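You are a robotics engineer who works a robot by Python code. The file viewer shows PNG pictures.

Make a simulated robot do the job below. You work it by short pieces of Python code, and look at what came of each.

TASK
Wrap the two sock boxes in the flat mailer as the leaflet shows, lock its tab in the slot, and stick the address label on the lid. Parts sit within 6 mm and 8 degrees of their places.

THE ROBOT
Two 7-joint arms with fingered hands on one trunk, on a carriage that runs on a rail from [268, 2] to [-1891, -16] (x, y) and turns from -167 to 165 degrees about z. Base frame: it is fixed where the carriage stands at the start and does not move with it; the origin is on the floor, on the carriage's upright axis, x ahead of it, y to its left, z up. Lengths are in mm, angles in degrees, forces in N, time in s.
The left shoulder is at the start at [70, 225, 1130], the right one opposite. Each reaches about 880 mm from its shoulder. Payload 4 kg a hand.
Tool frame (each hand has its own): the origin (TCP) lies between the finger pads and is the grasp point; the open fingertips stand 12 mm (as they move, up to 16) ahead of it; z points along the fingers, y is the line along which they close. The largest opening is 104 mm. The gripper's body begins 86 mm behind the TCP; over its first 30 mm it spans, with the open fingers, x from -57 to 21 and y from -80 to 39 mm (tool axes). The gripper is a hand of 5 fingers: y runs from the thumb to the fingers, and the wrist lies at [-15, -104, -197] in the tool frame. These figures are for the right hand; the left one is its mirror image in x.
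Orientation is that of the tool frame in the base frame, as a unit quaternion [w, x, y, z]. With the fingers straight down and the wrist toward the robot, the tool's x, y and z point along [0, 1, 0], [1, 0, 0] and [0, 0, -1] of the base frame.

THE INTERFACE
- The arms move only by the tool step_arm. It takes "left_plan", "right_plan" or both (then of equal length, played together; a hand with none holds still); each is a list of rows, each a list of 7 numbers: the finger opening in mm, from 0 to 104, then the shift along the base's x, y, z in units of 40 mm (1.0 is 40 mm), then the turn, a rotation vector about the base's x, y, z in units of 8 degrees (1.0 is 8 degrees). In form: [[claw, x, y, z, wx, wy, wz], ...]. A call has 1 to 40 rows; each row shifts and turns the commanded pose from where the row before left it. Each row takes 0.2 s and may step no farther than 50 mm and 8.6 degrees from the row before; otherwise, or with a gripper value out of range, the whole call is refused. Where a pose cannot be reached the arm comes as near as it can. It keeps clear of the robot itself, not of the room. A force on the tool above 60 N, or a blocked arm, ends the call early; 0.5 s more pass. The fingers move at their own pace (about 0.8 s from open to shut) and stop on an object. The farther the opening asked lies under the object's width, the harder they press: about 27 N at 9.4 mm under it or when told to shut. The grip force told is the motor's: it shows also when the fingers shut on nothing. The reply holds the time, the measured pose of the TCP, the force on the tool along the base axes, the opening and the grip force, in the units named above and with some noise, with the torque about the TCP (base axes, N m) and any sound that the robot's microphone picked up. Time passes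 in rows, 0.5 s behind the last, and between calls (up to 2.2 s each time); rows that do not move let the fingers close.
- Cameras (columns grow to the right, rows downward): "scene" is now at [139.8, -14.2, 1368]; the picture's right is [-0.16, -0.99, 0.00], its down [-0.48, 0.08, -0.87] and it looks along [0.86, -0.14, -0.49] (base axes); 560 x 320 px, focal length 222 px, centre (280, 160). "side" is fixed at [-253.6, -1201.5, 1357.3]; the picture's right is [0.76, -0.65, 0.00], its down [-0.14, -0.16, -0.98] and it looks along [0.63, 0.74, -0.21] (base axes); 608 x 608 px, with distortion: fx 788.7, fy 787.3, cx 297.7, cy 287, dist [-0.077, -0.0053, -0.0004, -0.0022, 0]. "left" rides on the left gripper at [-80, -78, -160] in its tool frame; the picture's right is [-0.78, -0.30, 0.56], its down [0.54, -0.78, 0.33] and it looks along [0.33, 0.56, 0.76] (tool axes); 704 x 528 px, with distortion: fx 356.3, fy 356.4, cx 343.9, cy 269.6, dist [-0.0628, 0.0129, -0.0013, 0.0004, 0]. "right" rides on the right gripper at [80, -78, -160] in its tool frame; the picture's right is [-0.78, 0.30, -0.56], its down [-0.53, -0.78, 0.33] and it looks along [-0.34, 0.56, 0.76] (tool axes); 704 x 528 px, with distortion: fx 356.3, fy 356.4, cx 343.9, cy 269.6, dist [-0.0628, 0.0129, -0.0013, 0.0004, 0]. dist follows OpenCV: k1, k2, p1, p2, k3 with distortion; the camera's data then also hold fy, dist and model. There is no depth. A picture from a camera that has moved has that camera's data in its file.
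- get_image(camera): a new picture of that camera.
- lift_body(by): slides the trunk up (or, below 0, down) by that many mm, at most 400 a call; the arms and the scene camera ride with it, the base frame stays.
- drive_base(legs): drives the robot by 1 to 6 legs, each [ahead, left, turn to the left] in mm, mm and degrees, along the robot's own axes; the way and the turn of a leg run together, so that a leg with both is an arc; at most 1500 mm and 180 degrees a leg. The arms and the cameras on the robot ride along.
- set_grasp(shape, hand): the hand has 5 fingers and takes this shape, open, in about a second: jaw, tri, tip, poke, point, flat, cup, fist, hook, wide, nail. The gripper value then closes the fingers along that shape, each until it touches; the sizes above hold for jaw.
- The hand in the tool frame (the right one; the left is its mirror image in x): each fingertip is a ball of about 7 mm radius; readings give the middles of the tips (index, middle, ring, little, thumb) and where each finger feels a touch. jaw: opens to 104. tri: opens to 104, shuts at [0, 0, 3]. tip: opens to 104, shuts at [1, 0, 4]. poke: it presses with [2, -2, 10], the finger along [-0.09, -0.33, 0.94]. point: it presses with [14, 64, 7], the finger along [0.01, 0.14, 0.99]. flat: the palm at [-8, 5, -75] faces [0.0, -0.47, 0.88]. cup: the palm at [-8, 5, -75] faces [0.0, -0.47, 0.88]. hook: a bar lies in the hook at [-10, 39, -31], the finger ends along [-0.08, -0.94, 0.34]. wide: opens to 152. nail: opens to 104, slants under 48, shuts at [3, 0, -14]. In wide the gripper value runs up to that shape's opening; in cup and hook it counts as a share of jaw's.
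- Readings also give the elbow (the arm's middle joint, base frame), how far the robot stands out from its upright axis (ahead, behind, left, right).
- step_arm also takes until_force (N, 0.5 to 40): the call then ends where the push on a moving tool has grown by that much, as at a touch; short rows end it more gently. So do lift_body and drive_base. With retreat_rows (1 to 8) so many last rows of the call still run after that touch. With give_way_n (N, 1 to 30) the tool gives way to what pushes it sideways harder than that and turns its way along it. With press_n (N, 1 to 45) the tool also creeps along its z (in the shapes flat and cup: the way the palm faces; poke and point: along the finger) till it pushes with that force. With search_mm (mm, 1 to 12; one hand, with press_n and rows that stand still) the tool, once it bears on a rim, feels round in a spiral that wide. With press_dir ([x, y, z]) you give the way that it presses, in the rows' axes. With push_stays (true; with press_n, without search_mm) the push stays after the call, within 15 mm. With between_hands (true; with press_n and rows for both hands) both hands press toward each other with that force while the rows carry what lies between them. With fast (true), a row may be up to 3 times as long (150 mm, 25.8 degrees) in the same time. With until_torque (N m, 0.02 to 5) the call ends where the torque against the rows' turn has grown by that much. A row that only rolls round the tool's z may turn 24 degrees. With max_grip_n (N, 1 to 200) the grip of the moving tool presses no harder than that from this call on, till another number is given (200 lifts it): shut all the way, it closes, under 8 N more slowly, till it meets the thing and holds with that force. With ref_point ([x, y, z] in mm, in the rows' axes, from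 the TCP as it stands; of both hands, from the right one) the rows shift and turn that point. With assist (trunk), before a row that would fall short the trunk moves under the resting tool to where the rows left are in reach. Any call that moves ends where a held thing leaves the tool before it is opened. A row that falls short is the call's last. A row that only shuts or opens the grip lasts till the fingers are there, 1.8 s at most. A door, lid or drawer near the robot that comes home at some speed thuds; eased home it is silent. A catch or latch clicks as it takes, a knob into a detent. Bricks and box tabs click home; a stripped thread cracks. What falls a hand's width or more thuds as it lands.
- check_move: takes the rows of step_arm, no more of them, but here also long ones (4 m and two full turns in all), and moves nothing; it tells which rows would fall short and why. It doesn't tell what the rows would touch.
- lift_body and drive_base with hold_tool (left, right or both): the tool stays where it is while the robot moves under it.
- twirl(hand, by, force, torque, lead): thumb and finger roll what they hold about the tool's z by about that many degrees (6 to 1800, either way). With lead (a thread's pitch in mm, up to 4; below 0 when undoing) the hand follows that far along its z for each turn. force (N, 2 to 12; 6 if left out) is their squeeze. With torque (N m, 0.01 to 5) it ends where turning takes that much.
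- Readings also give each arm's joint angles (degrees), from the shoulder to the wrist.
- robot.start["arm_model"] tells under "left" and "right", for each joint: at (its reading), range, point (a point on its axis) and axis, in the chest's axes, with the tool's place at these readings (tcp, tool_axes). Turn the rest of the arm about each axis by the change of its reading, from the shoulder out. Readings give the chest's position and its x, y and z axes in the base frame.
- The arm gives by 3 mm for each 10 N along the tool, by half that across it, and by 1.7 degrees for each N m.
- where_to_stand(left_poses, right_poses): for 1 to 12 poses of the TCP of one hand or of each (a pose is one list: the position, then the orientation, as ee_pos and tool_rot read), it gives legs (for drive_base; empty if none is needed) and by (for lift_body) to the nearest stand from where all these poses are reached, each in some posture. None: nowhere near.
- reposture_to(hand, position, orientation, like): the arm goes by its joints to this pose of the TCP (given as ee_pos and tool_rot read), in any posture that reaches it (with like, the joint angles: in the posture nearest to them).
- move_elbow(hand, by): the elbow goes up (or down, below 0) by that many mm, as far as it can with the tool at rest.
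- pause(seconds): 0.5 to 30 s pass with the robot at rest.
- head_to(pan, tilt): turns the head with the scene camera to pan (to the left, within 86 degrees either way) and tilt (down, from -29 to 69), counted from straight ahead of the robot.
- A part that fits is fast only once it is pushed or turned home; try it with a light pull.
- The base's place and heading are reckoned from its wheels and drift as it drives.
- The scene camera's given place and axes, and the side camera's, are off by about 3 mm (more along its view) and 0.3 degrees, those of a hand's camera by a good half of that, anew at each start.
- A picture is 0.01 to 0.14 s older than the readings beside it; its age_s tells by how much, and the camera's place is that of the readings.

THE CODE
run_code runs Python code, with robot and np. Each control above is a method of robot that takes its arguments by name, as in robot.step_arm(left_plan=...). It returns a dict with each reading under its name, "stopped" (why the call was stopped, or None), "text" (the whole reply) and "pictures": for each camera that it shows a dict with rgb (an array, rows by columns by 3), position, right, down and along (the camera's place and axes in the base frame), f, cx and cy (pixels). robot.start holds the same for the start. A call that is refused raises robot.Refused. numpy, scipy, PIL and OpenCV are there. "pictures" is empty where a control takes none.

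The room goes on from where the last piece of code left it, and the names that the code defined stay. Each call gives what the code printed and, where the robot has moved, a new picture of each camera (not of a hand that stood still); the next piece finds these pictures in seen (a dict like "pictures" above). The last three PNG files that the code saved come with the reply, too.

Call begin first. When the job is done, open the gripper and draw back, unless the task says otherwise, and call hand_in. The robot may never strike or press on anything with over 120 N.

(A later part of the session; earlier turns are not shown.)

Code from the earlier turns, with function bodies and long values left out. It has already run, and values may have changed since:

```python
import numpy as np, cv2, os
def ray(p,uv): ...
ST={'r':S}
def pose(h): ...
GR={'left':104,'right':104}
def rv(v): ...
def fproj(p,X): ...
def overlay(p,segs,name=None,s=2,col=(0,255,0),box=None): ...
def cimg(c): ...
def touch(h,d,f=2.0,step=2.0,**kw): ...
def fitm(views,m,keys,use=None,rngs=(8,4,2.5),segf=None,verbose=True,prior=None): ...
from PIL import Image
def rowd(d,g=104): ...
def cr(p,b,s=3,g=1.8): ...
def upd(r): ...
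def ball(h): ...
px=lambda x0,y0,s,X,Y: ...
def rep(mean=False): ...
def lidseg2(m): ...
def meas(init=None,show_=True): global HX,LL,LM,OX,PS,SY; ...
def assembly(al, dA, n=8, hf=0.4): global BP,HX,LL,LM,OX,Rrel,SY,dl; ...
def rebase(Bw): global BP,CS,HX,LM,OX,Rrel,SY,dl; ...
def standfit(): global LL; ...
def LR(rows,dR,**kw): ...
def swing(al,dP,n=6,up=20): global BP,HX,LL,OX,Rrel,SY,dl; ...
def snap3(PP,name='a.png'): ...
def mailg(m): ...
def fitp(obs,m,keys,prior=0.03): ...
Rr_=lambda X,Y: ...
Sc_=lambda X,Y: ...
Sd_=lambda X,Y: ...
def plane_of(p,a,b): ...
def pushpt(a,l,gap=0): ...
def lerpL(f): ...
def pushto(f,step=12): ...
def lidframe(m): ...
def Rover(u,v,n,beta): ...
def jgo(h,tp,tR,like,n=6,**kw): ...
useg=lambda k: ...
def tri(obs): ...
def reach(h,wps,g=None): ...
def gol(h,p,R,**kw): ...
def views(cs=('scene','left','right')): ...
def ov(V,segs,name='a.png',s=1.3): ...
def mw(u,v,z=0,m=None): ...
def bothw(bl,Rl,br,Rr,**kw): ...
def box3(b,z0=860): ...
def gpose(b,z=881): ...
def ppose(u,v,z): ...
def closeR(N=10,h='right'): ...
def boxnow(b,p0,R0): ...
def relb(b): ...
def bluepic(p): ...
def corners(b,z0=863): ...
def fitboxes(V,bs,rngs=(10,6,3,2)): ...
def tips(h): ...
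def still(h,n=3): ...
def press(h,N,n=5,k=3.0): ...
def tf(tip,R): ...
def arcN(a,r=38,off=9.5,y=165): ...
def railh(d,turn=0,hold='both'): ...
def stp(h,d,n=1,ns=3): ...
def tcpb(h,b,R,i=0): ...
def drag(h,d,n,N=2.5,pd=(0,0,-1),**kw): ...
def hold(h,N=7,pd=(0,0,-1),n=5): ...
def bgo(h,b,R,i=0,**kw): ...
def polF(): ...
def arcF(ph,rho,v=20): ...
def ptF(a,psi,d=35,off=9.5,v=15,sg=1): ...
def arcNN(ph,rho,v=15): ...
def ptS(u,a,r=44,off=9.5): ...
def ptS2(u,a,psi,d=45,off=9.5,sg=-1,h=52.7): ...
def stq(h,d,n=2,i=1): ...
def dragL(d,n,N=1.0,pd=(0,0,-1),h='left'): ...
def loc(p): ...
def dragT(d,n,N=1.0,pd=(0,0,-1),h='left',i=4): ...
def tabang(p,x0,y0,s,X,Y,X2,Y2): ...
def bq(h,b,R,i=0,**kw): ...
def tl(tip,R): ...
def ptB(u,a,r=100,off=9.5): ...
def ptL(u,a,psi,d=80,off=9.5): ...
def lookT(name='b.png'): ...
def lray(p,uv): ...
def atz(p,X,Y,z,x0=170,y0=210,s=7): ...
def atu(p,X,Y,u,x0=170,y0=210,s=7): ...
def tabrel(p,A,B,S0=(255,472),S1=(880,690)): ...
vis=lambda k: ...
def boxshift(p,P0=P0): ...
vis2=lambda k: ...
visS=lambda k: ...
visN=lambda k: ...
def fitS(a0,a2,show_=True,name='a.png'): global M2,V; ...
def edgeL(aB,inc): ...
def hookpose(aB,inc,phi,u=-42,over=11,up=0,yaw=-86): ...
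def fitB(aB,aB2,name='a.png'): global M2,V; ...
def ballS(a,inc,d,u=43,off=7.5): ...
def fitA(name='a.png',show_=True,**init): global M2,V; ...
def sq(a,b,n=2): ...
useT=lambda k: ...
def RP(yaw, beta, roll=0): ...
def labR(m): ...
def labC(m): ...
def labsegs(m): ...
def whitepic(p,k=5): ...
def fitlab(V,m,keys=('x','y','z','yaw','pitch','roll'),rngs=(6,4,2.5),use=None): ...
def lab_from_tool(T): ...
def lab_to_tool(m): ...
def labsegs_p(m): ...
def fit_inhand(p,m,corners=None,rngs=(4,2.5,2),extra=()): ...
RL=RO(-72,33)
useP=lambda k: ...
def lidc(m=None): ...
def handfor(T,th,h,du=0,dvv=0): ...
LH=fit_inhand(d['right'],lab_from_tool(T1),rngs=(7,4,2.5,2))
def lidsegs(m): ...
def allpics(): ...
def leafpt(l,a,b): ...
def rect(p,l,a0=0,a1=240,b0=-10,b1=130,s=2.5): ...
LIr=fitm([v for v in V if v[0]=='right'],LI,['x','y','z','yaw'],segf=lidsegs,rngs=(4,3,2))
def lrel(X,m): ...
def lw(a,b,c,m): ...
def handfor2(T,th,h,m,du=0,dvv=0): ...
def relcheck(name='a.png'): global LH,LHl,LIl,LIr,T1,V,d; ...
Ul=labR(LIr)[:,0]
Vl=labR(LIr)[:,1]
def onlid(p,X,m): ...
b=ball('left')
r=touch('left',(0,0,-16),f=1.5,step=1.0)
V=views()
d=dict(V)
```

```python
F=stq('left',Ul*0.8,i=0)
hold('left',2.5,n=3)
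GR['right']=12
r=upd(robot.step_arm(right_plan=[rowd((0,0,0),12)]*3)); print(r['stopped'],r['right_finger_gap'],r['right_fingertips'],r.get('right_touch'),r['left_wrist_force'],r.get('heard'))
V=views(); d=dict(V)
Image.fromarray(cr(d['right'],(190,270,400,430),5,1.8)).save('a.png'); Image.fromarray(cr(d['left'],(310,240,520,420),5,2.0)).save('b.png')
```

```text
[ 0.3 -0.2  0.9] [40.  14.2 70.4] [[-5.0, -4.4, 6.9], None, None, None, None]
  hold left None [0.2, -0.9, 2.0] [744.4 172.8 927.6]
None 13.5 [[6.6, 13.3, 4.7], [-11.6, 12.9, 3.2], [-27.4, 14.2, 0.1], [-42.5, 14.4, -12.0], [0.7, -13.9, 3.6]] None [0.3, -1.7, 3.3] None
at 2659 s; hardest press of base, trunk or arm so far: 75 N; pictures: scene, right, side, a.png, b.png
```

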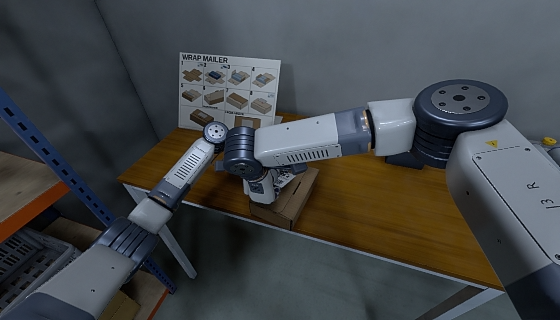

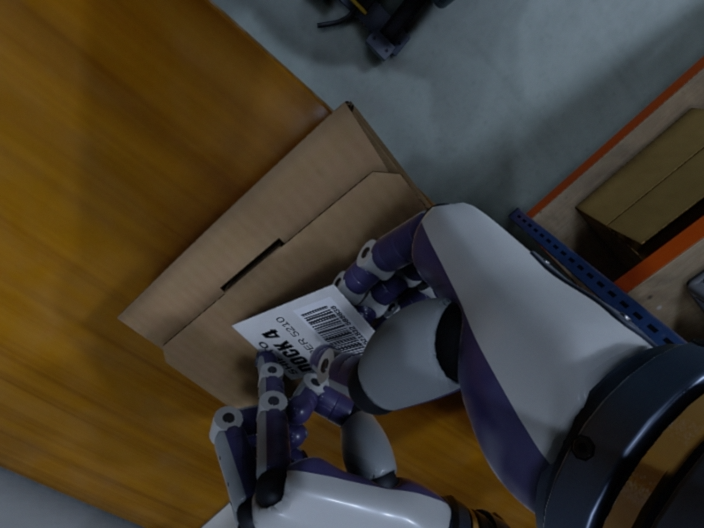

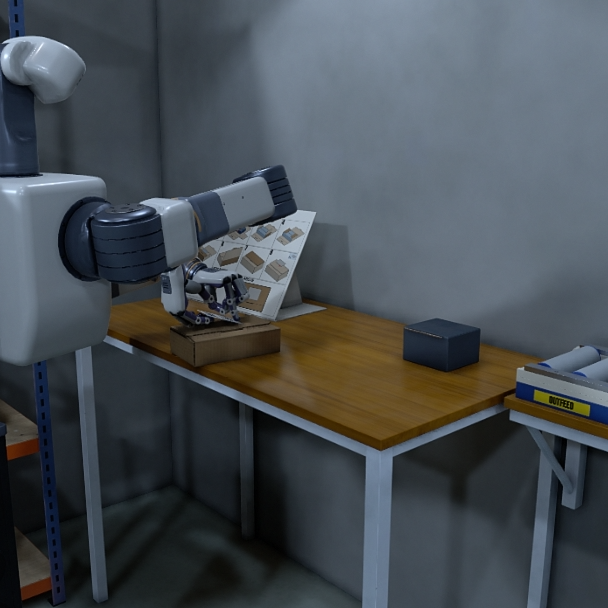

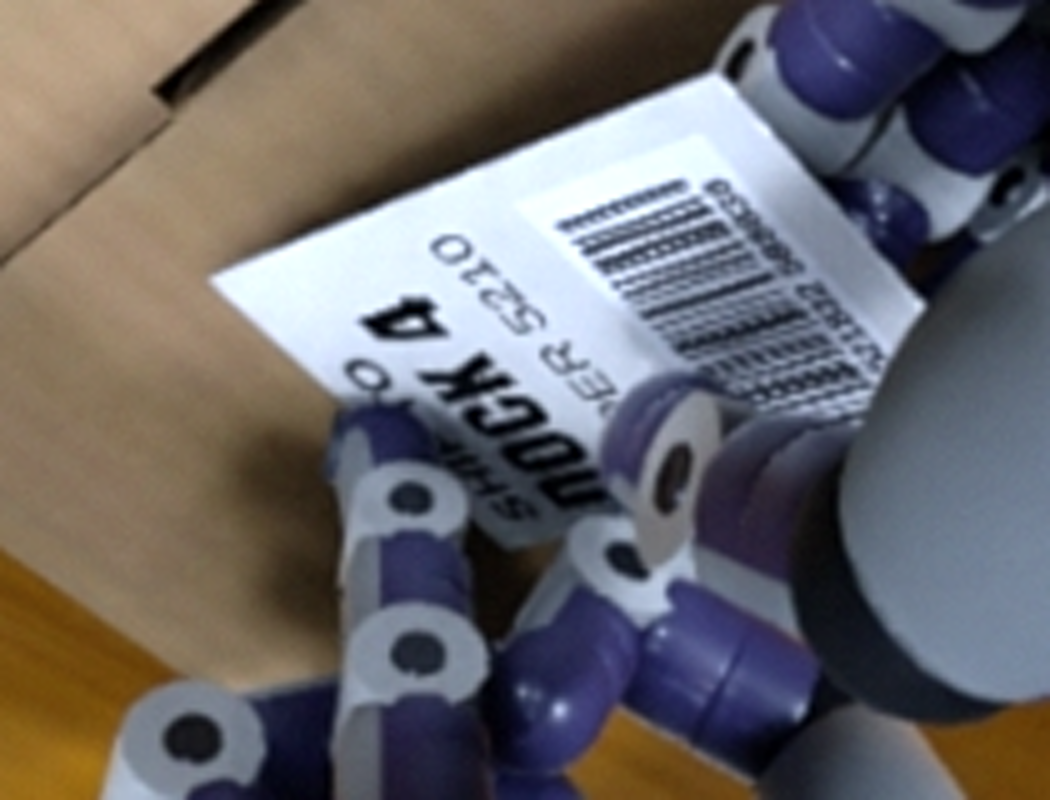

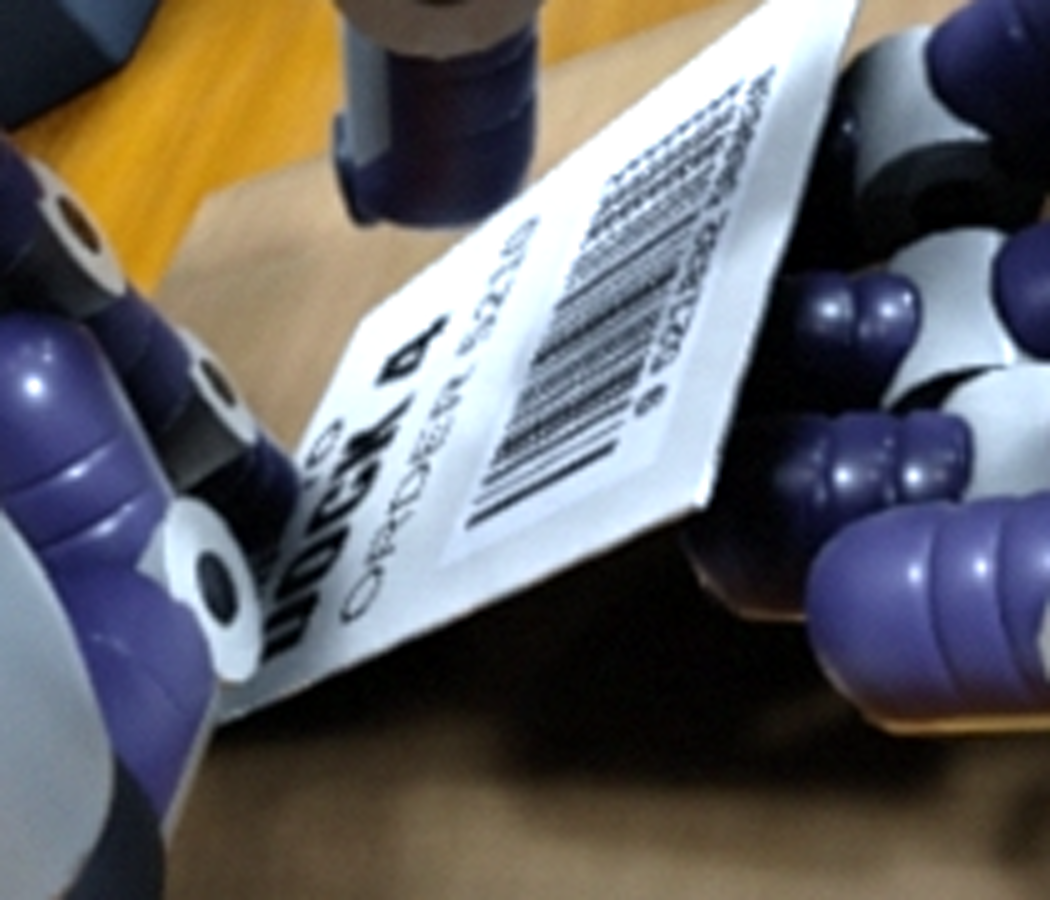

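```python
LIr=fitm([v for v in V if v[0]=='right'],LIr,['x','y','z','yaw'],segf=lidsegs,rngs=(4,3,2))
def pix_on_lid(p,uv,m,h=0.3):
    o,dd=ray(p,uv); n=labR(m)[:,2]; t=((lw(0,0,h,m)-o)@n)/(dd@n); return lrel(o+t*dd,m)
pr_=d['right']
for nm,(X,Y) in (('before R',(180,287)),('before L',(497,545)),('now R',(212,277)),('now L',(512,548))):
    print(nm,pix_on_lid(pr_,px(190,270,5,X,Y),LIr))
print(lrel(ball('left'),LIr),[lrel(t,LIr) for t in tips('right')])
```

```text
{'x': 704.7, 'y': 179.7, 'z': 921.5, 'yaw': -8.7} n 52 med 0.02
before R [ 42.7 -30.6   0.3]
before L [44.  28.8  0.3]
now R [ 38.2 -29.    0.3]
now L [42.8 30.6  0.3]
[35.6  2.4  4.8] [array([-28.2,  -7.4,  15.1]), array([-32.7,  10.3,  15.8]), array([-39. ,  25.2,  15.8]), array([-52.2,  38.1,  21.3]), array([-16.9,   1.4,  39.1])]
at 2659 s; hardest press of base, trunk or arm so far: 75 N; pictures: none, as the robot has not moved
```

```python
def labstate(name='a.png',th0=19):
    global V,d,LIr,LS_
    p=cimg('right'); d['right']=p
    LIr=fitm([('right',p)],LIr,['x','y','z','yaw'],segf=lidsegs,rngs=(4,3,2),verbose=False)
    def seg(m,part=True):
        R=labR(LIr)@rv([0,0,m['psi']])@rv([0,m['th'],0]); E=lw(m['eu'],m['ev'],m['eh'],LIr); P=lambda a,b:E+R@np.array([a,b,0])
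        if not part: return {0:(P(0,30.2),P(0,-30.2)),1:(P(0,-30.2),P(-90.4,-30.2)),2:(P(-90.4,-30.2),P(-90.4,30.2)),3:(P(-90.4,30.2),P(0,30.2))}
        return {0:(P(0,-10),P(0,-30.2)),1:(P(0,-30.2),P(-90.4,-30.2)),2:(P(-90.4,-30.2),P(-90.4,0)),3:(P(0,30.2),P(-14,30.2)),4:(P(0,30.2),P(0,21))}
    LS_=fitm([('r_',whitepic(p))],LS_,['eu','ev','psi','th'],segf=seg,rngs=(9,6,4,2.5),verbose=False)
    ps=np.radians(LS_['psi']); print({k:round(v,1) for k,v in LS_.items()},'centre if flat',round(LS_['eu']-45.2*np.cos(ps),1),round(LS_['ev']-45.2*np.sin(ps),1),'ball',lrel(ball('left'),LIr))
    Image.fromarray(overlay(p,list(lidsegs(LIr).values())+list(seg(LS_,False).values()),s=4,box=(130,200,430,440))).save(name); return seg
LS_=dict(eu=40.5,ev=0.8,eh=0.3,psi=-4.4,th=19)
labstate()
r=upd(robot.step_arm(right_plan=[rowd((-Vl*6+Ul*1.0)/4,12)]*4+[rowd((0,0,0),12)])); print(r['stopped'],r['left_wrist_force'])
labstate('b.png')
```

```text
{'eu': 41.1, 'ev': 0.7, 'eh': 0.3, 'psi': -3.1, 'th': 20.4} centre if flat -4.1 3.1 ball [35.6  2.4  4.7]
None [0.6, 0.1, 3.2]
{'eu': 41.1, 'ev': 0.5, 'eh': 0.3, 'psi': -3.1, 'th': 21.0} centre if flat -4.0 3.0 ball [37.   0.9  6.6]
at 2660 s; hardest press of base, trunk or arm so far: 75 N; pictures: scene, right, side, a.png, b.png
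```

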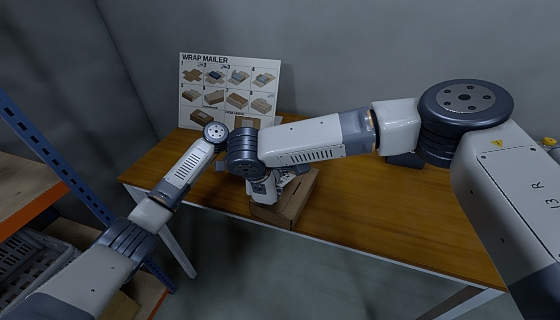

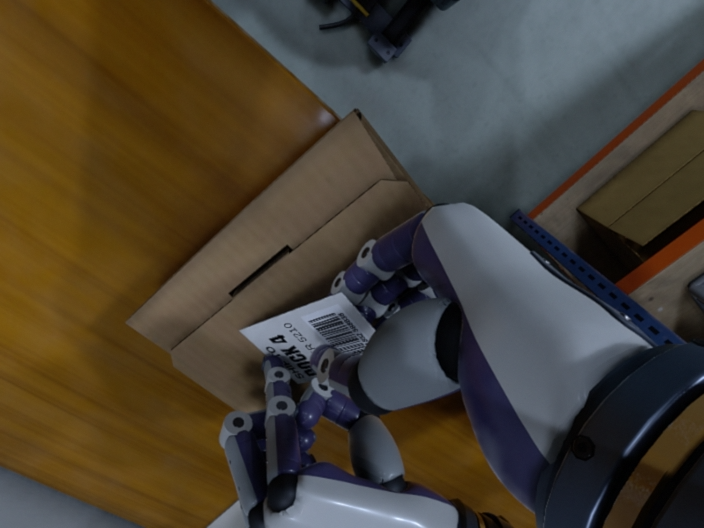

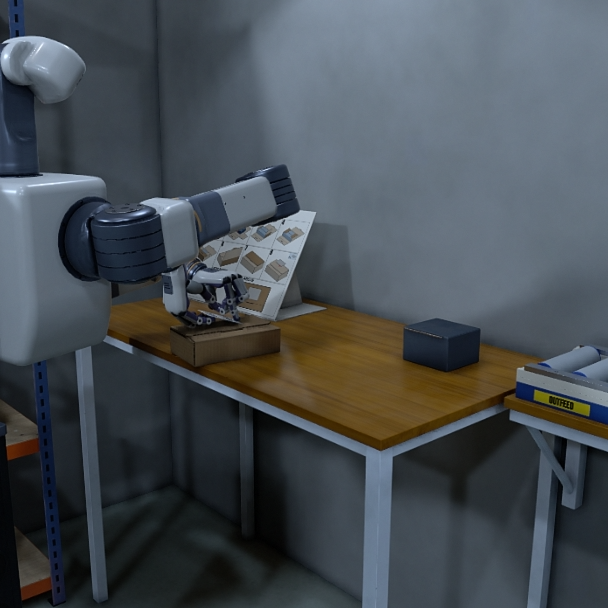

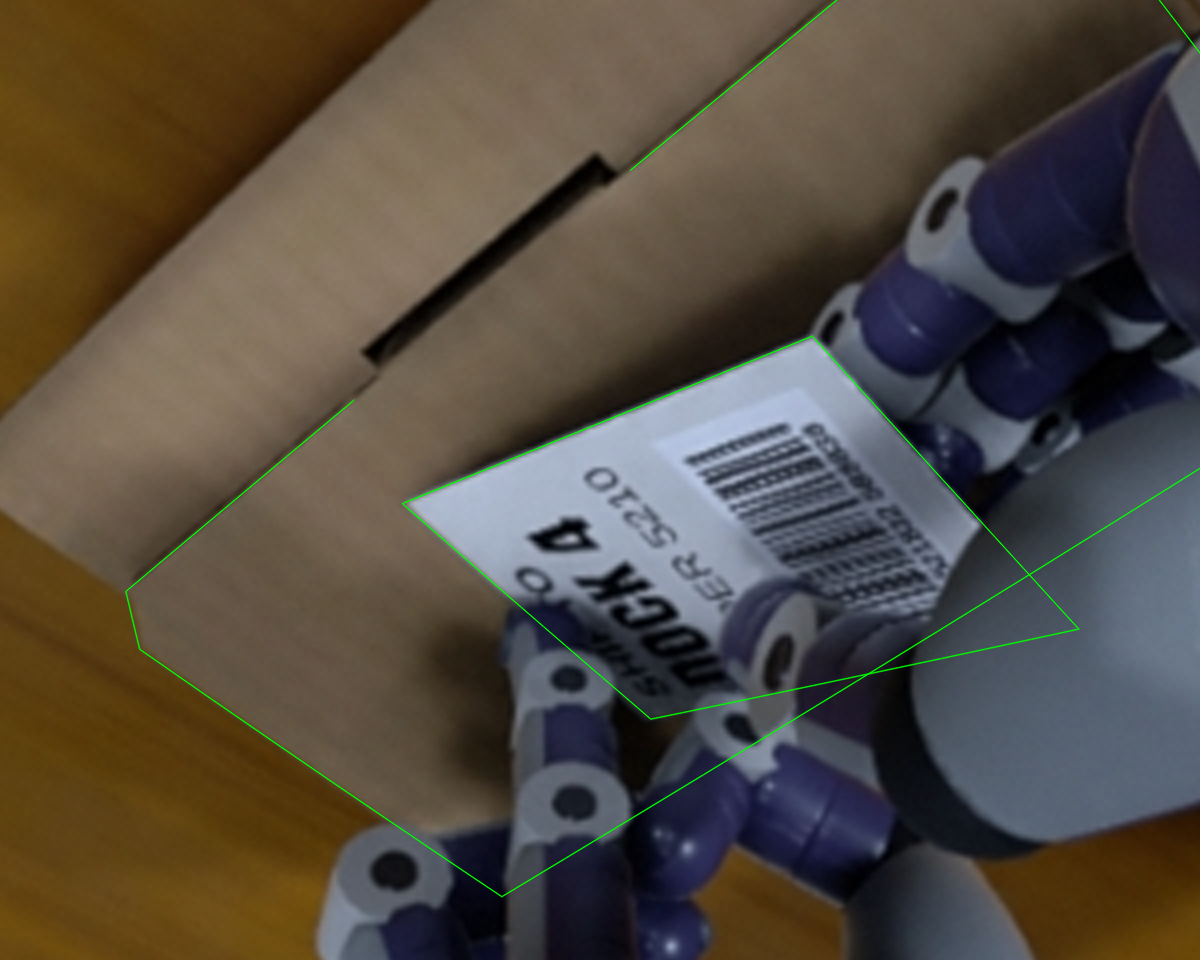

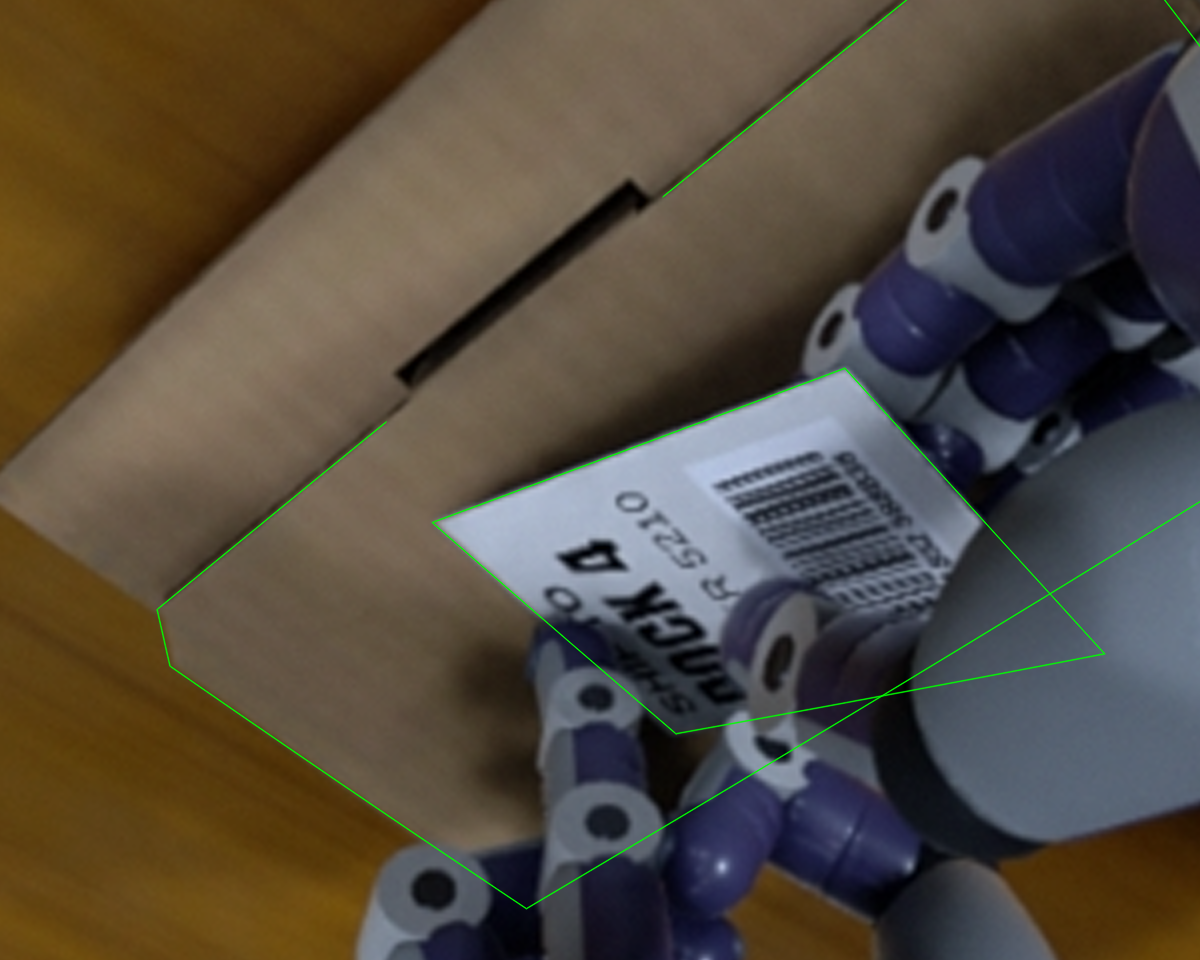

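```python
import inspect
print(LS_, LIr, GR)
print(pose('left'), pose('right'))
```

```text
{'eu': 41.093405183369924, 'ev': 0.5070270075859128, 'eh': 0.3, 'psi': -3.137727561059866, 'th': 21.00045931649081} {'x': 705.2729784030962, 'y': 180.17197329354477, 'z': 920.7665353244889, 'yaw': -8.688223308642986, 'pitch': 0, 'roll': -1.5, 'l': 200.76768453545137, 'w': 94.89556802377858, 'c': 9.411666075752093} {'left': 104, 'right': 12}
(array([743.5, 176.8, 930.4]), array([[ 1. ,  0.3,  0.2],
       [ 0.3, -0.8, -0.5],
       [ 0. ,  0.5, -0.8]])) (array([678.8, 178. , 951.5]), array([[ 0. , -0.5,  0.9],
       [-1. , -0.1,  0. ],
       [ 0.1, -0.9, -0.5]]))
at 2660 s; hardest press of base, trunk or arm so far: 75 N; pictures: none, as the robot has not moved
```

```python
np.set_printoptions(precision=2,suppress=True)
seg=labstate('a.png')
V=views(('scene','left','right'))
for c,p in V: print(c,p['rgb'].shape)
Image.fromarray(np.hstack([cv2.resize(V[1][1]['rgb'],None,fx=1.2,fy=1.2),cv2.resize(V[2][1]['rgb'],None,fx=1.2,fy=1.2)])).save('b.png')
Image.fromarray(cv2.resize(V[0][1]['rgb'],None,fx=3,fy=3,interpolation=cv2.INTER_CUBIC)).save('c.png')
print(tips('right'), [lrel(t,LIr) for t in tips('right')])
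print(ST['r']['left_wrist_force'],ST['r']['right_wrist_force'],ST['r'].get('right_touch'))
```

```text
{'eu': 41.2, 'ev': 0.5, 'eh': 0.3, 'psi': -3.2, 'th': 20.9} centre if flat -3.9 3.0 ball [36.9  0.8  6.7]
scene (320, 560, 3)
left (528, 704, 3)
right (528, 704, 3)
[[675.8 170.9 939. ]
 [674.6 188.8 938.2]
 [670.7 204.4 937.8]
 [659.6 219.4 942.9]
 [688.9 178.2 961.7]] [array([-27.8, -14.1,  18. ]), array([-31.7,   3.4,  17.6]), array([-37.9,  18.2,  17.6]), array([-51.2,  31.3,  23.1]), array([-16. ,  -5.5,  40.9])]
[0.6, 0.1, 3.2] [0.7, 0.1, -0.5] [[7.0, -1.9, 4.2], [-9.9, -4.4, 3.5], [-26.7, -4.9, -1.0], None, [0.1, -3.4, 3.2]]
at 2660 s; hardest press of base, trunk or arm so far: 75 N; pictures: a.png, b.png, c.png
```

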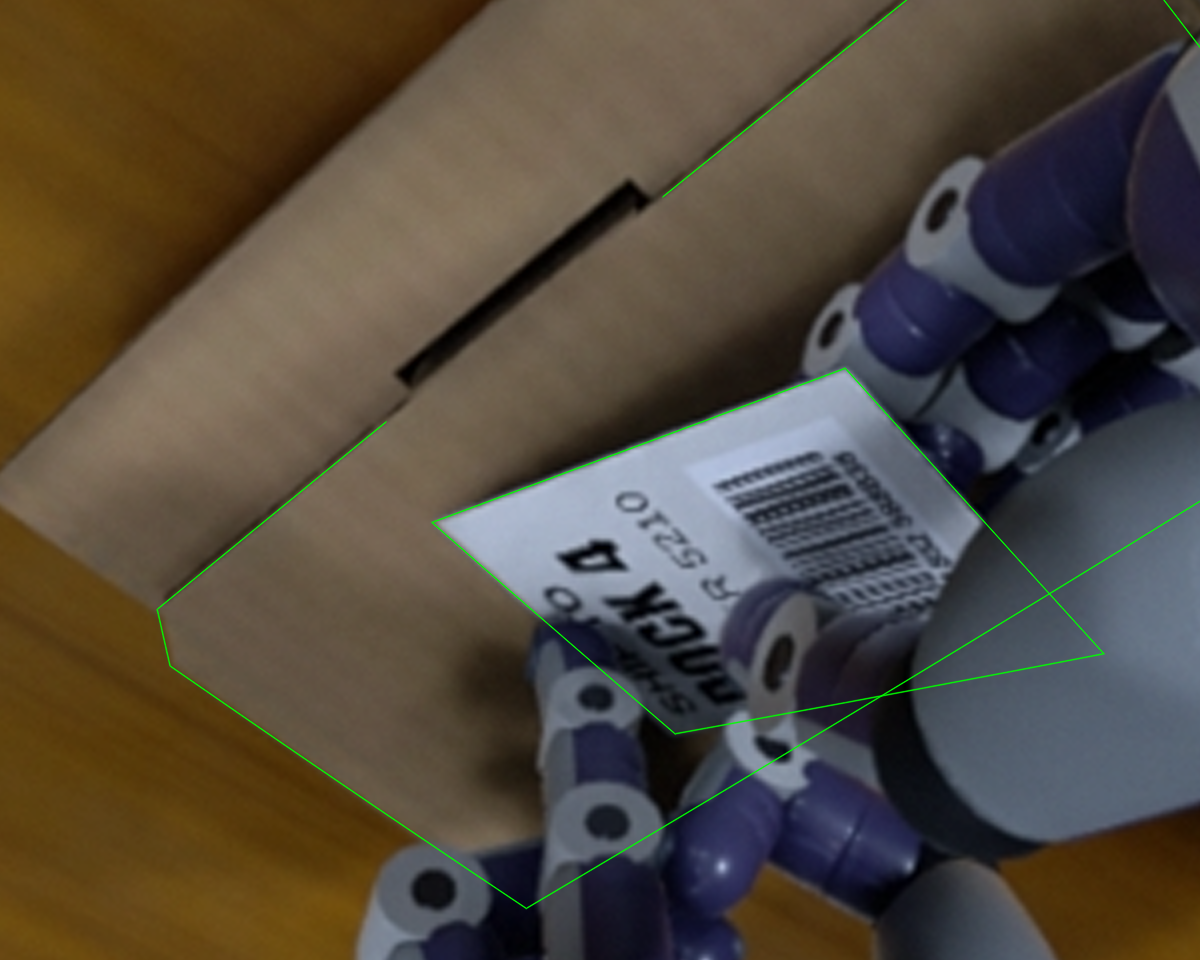

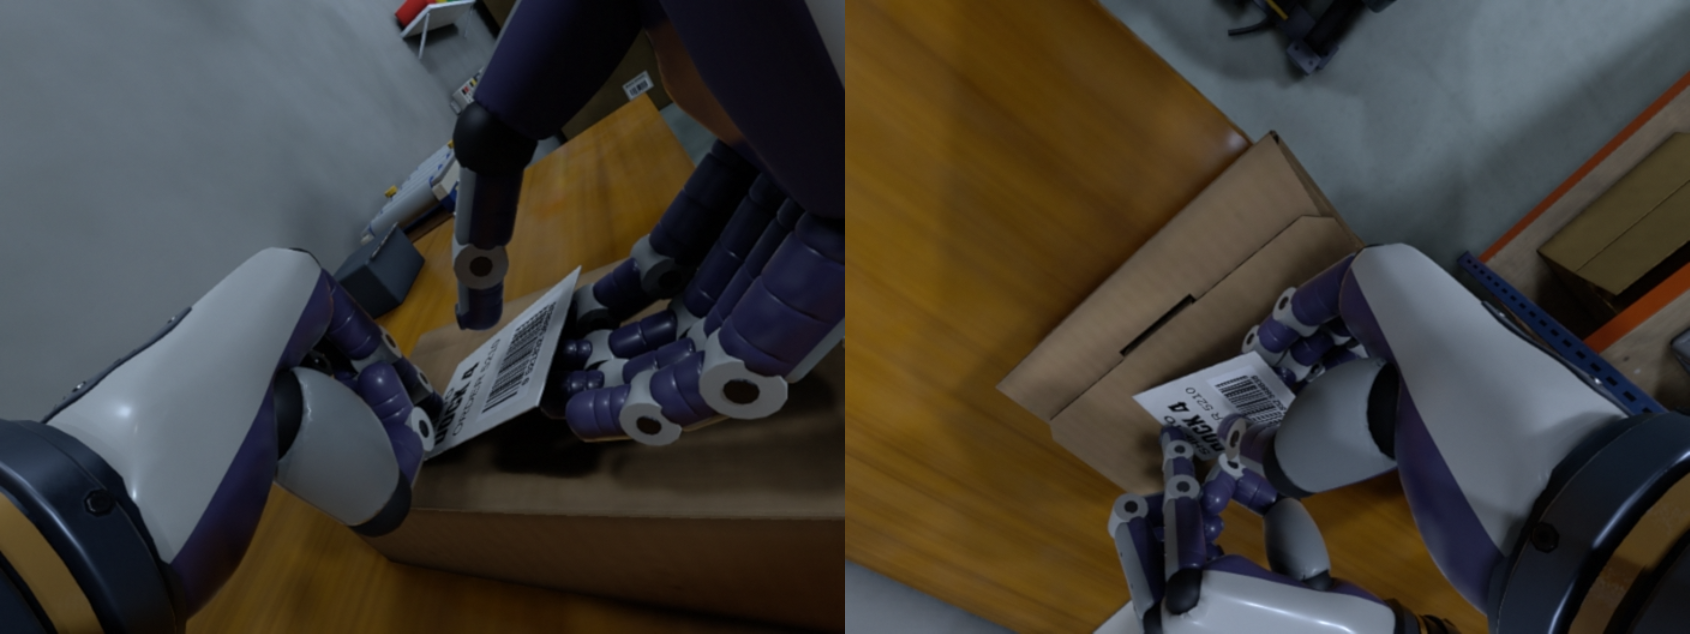

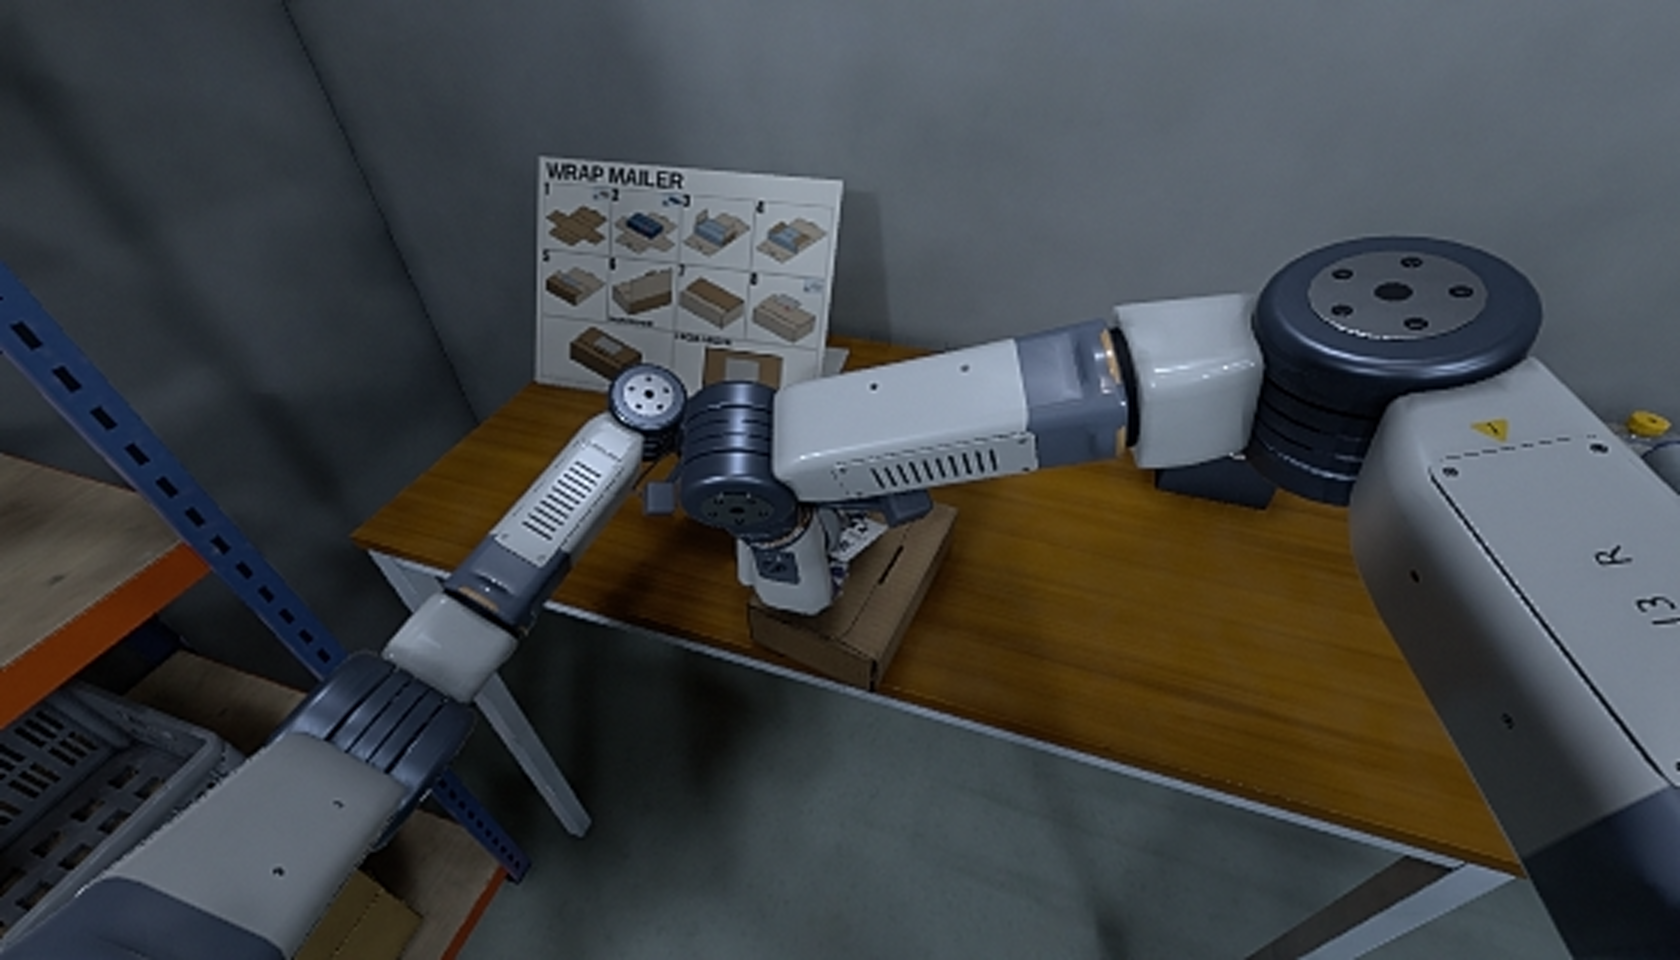

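```python
ST['r'].pop('heard',None)
F=stq('left',Ul*2.2-Vl*0.8,n=3,i=0)
seg=labstate('a.png')
print(ST['r']['right_wrist_force'])
```

```text
[-0.07  0.04  0.28] [41.1 14.  66.4] [[-3.5, -3.9, 6.8], None, None, None, None]
{'eu': 39.4, 'ev': 2.7, 'eh': 0.3, 'psi': -2.3, 'th': 21.6} centre if flat -5.7 4.5 ball [40.  -1.8  5.3]
[-0.1, 0.2, -0.1]
at 2663 s; hardest press of base, trunk or arm so far: 75 N; pictures: scene, side, a.png
```

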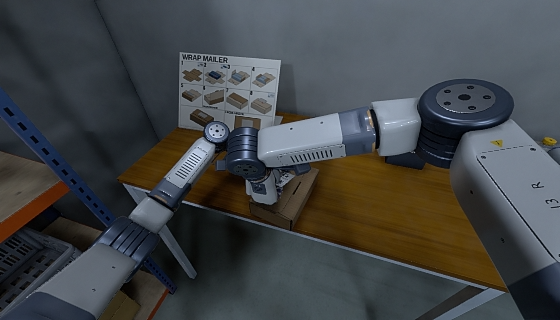

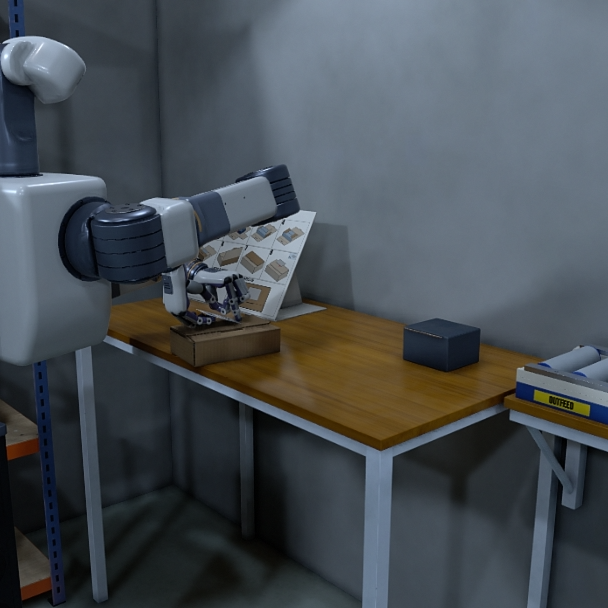

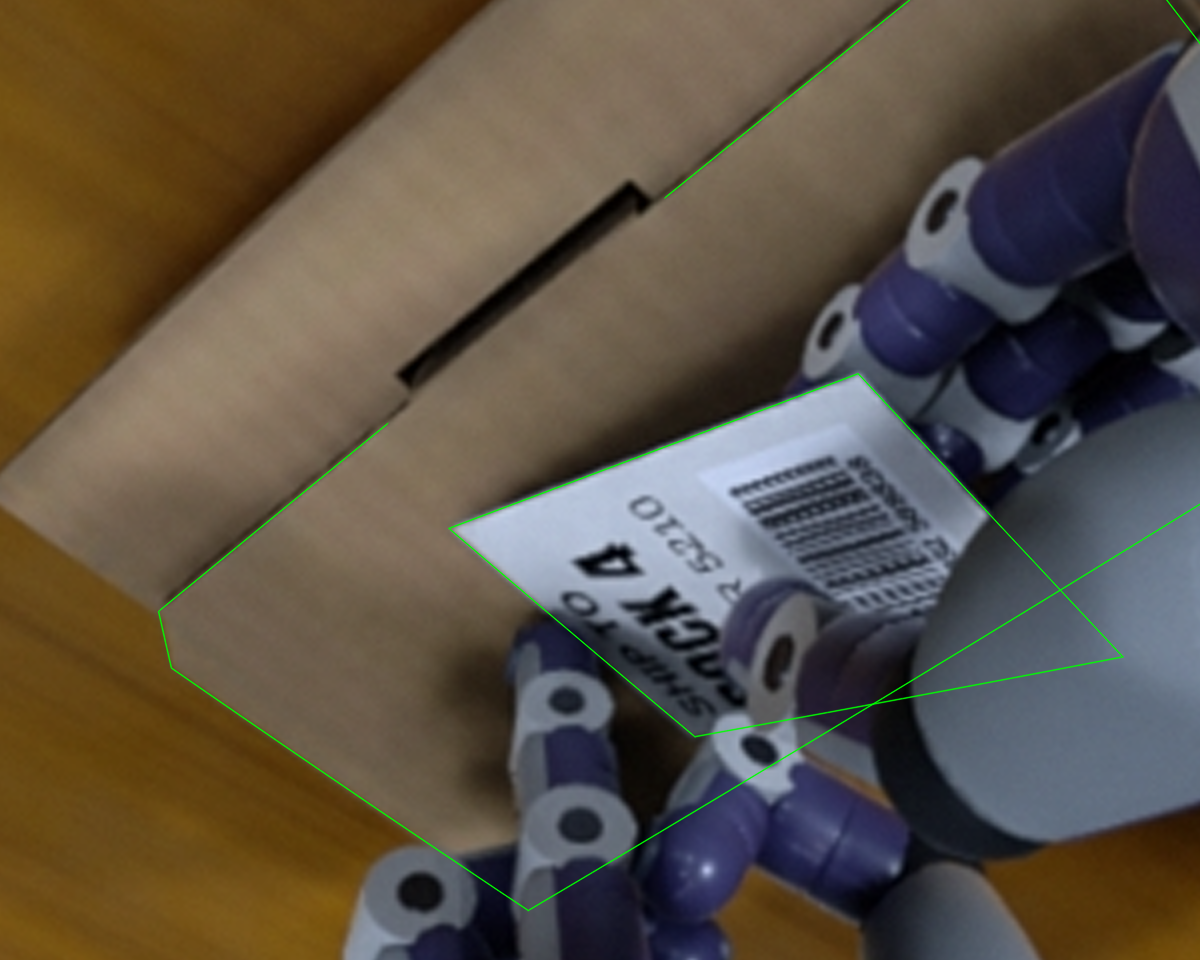

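```python
F=stq('left',Ul*5+np.array([0,0,10.]),n=4,i=0)
seg=labstate('a.png')
F=stq('right',Ul*2-Vl*2+np.array([0,0,-3.]),n=4,i=0)
seg=labstate('a.png')
print([lrel(t,LIr) for t in tips('right')])
p=cimg('left'); Image.fromarray(cr(p,(300,180,680,440),3)).save('b.png')
```

```text
[ 0.08  0.08 -0.22] [43.8 15.3 76. ] [[-3.5, -3.9, 6.8], None, None, None, None]
{'eu': 40.9, 'ev': 5.3, 'eh': 0.3, 'psi': -1.5, 'th': 19.1} centre if flat -4.2 6.5 ball [42.6 -0.8 14.9]
   [0.12 0.54 3.04] [-25.6   2.1  75.7] [None, [-12.5, 47.8, -26.8], None, None, None]
{'eu': 43.7, 'ev': 4.6, 'eh': 0.3, 'psi': 4.7, 'th': 18.5} centre if flat -1.3 0.9 ball [44.   0.1 13.7]
[array([-25.1, -13.1,  12.8]), array([-28.9,   3.2,  12.1]), array([-35.2,  19.2,  12.6]), array([-48.4,  32.2,  18.1]), array([-13.1,  -4.6,  35.6])]
at 2667 s; hardest press of base, trunk or arm so far: 75 N; pictures: scene, left, side, a.png, b.png
```

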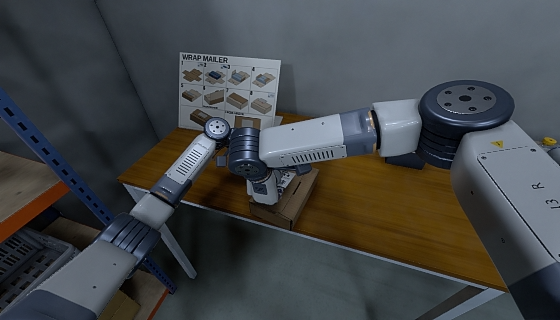

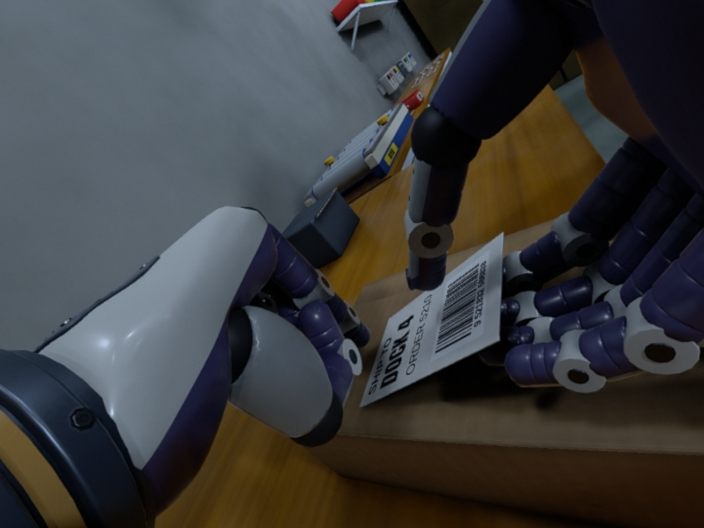

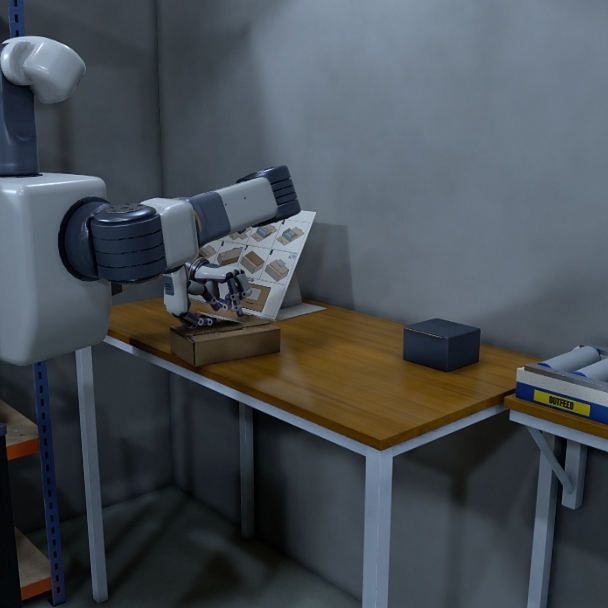

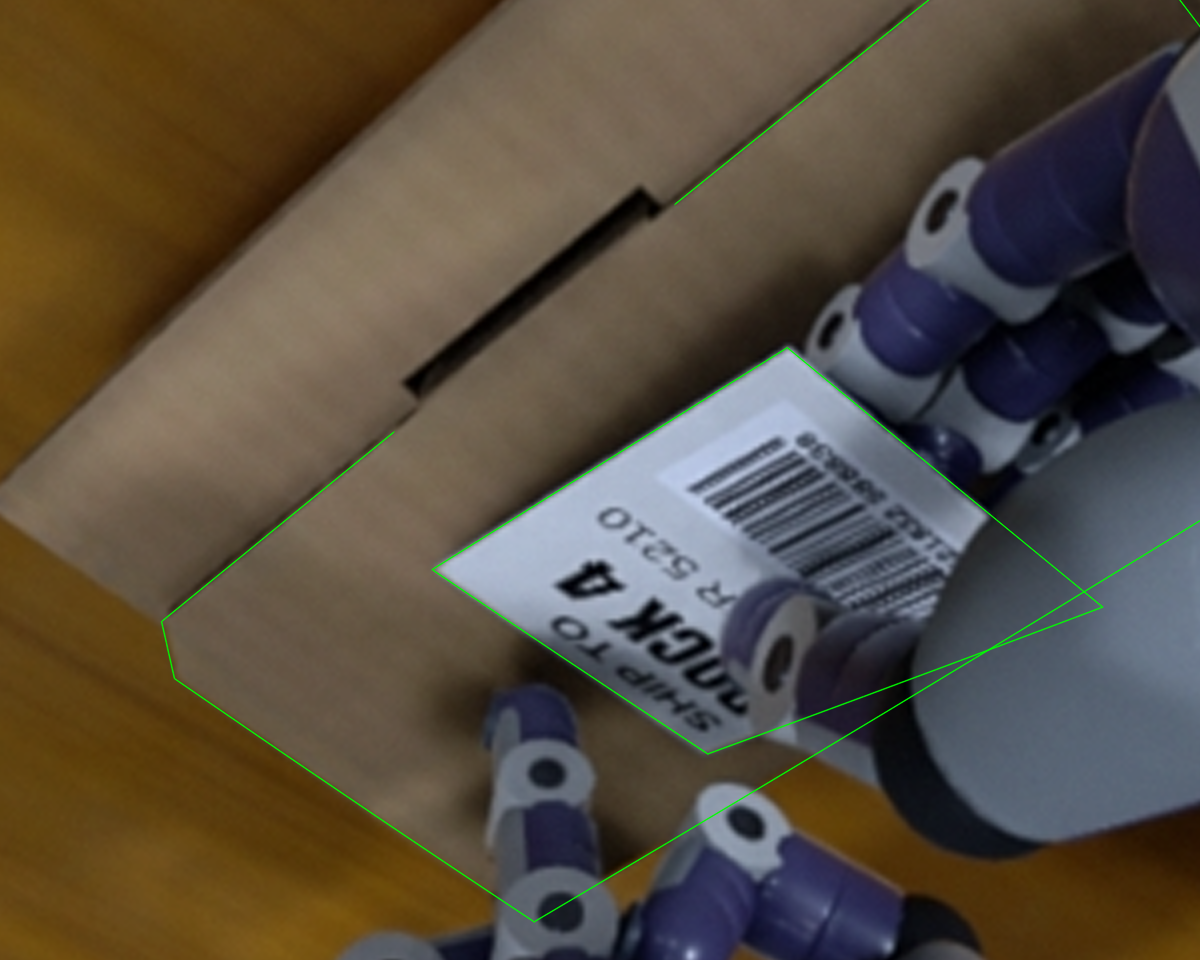

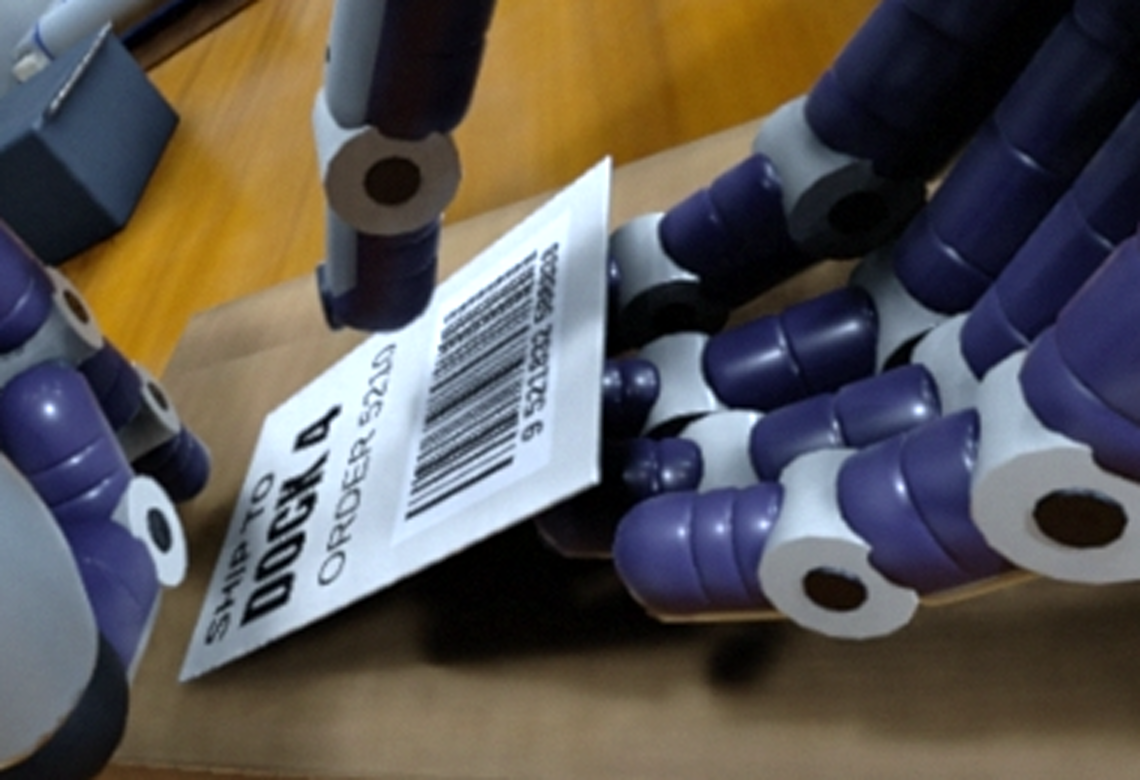

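```python
F=stq('right',np.array([0,0,1.2]),n=2,i=0)
seg=labstate('a.png')
print(LIr)
pl=cimg('left'); pr=cimg('right')
S=list(lidsegs(LIr).values())+list(seg(LS_,False).values())
Image.fromarray(overlay(pl,S,s=3,box=(280,180,704,520))).save('b.png')
Image.fromarray(overlay(pr,S,s=3,box=(100,120,500,460))).save('c.png')
```

```text
[0.48 0.7  2.11] [-26.3   0.6  77.3] [None, [-10.7, 34.8, -2.1], None, None, None]
{'eu': 43.6, 'ev': 4.6, 'eh': 0.3, 'psi': 5.1, 'th': 19.0} centre if flat -1.4 0.6 ball [42.4  0.2 15.2]
{'x': 705.2430365365734, 'y': 179.68006638760625, 'z': 920.9072322519623, 'yaw': -8.661434040880174, 'pitch': 0, 'roll': -1.5, 'l': 200.76768453545137, 'w': 94.89556802377858, 'c': 9.411666075752093}
at 2668 s; hardest press of base, trunk or arm so far: 75 N; pictures: scene, side, a.png, b.png, c.png
```

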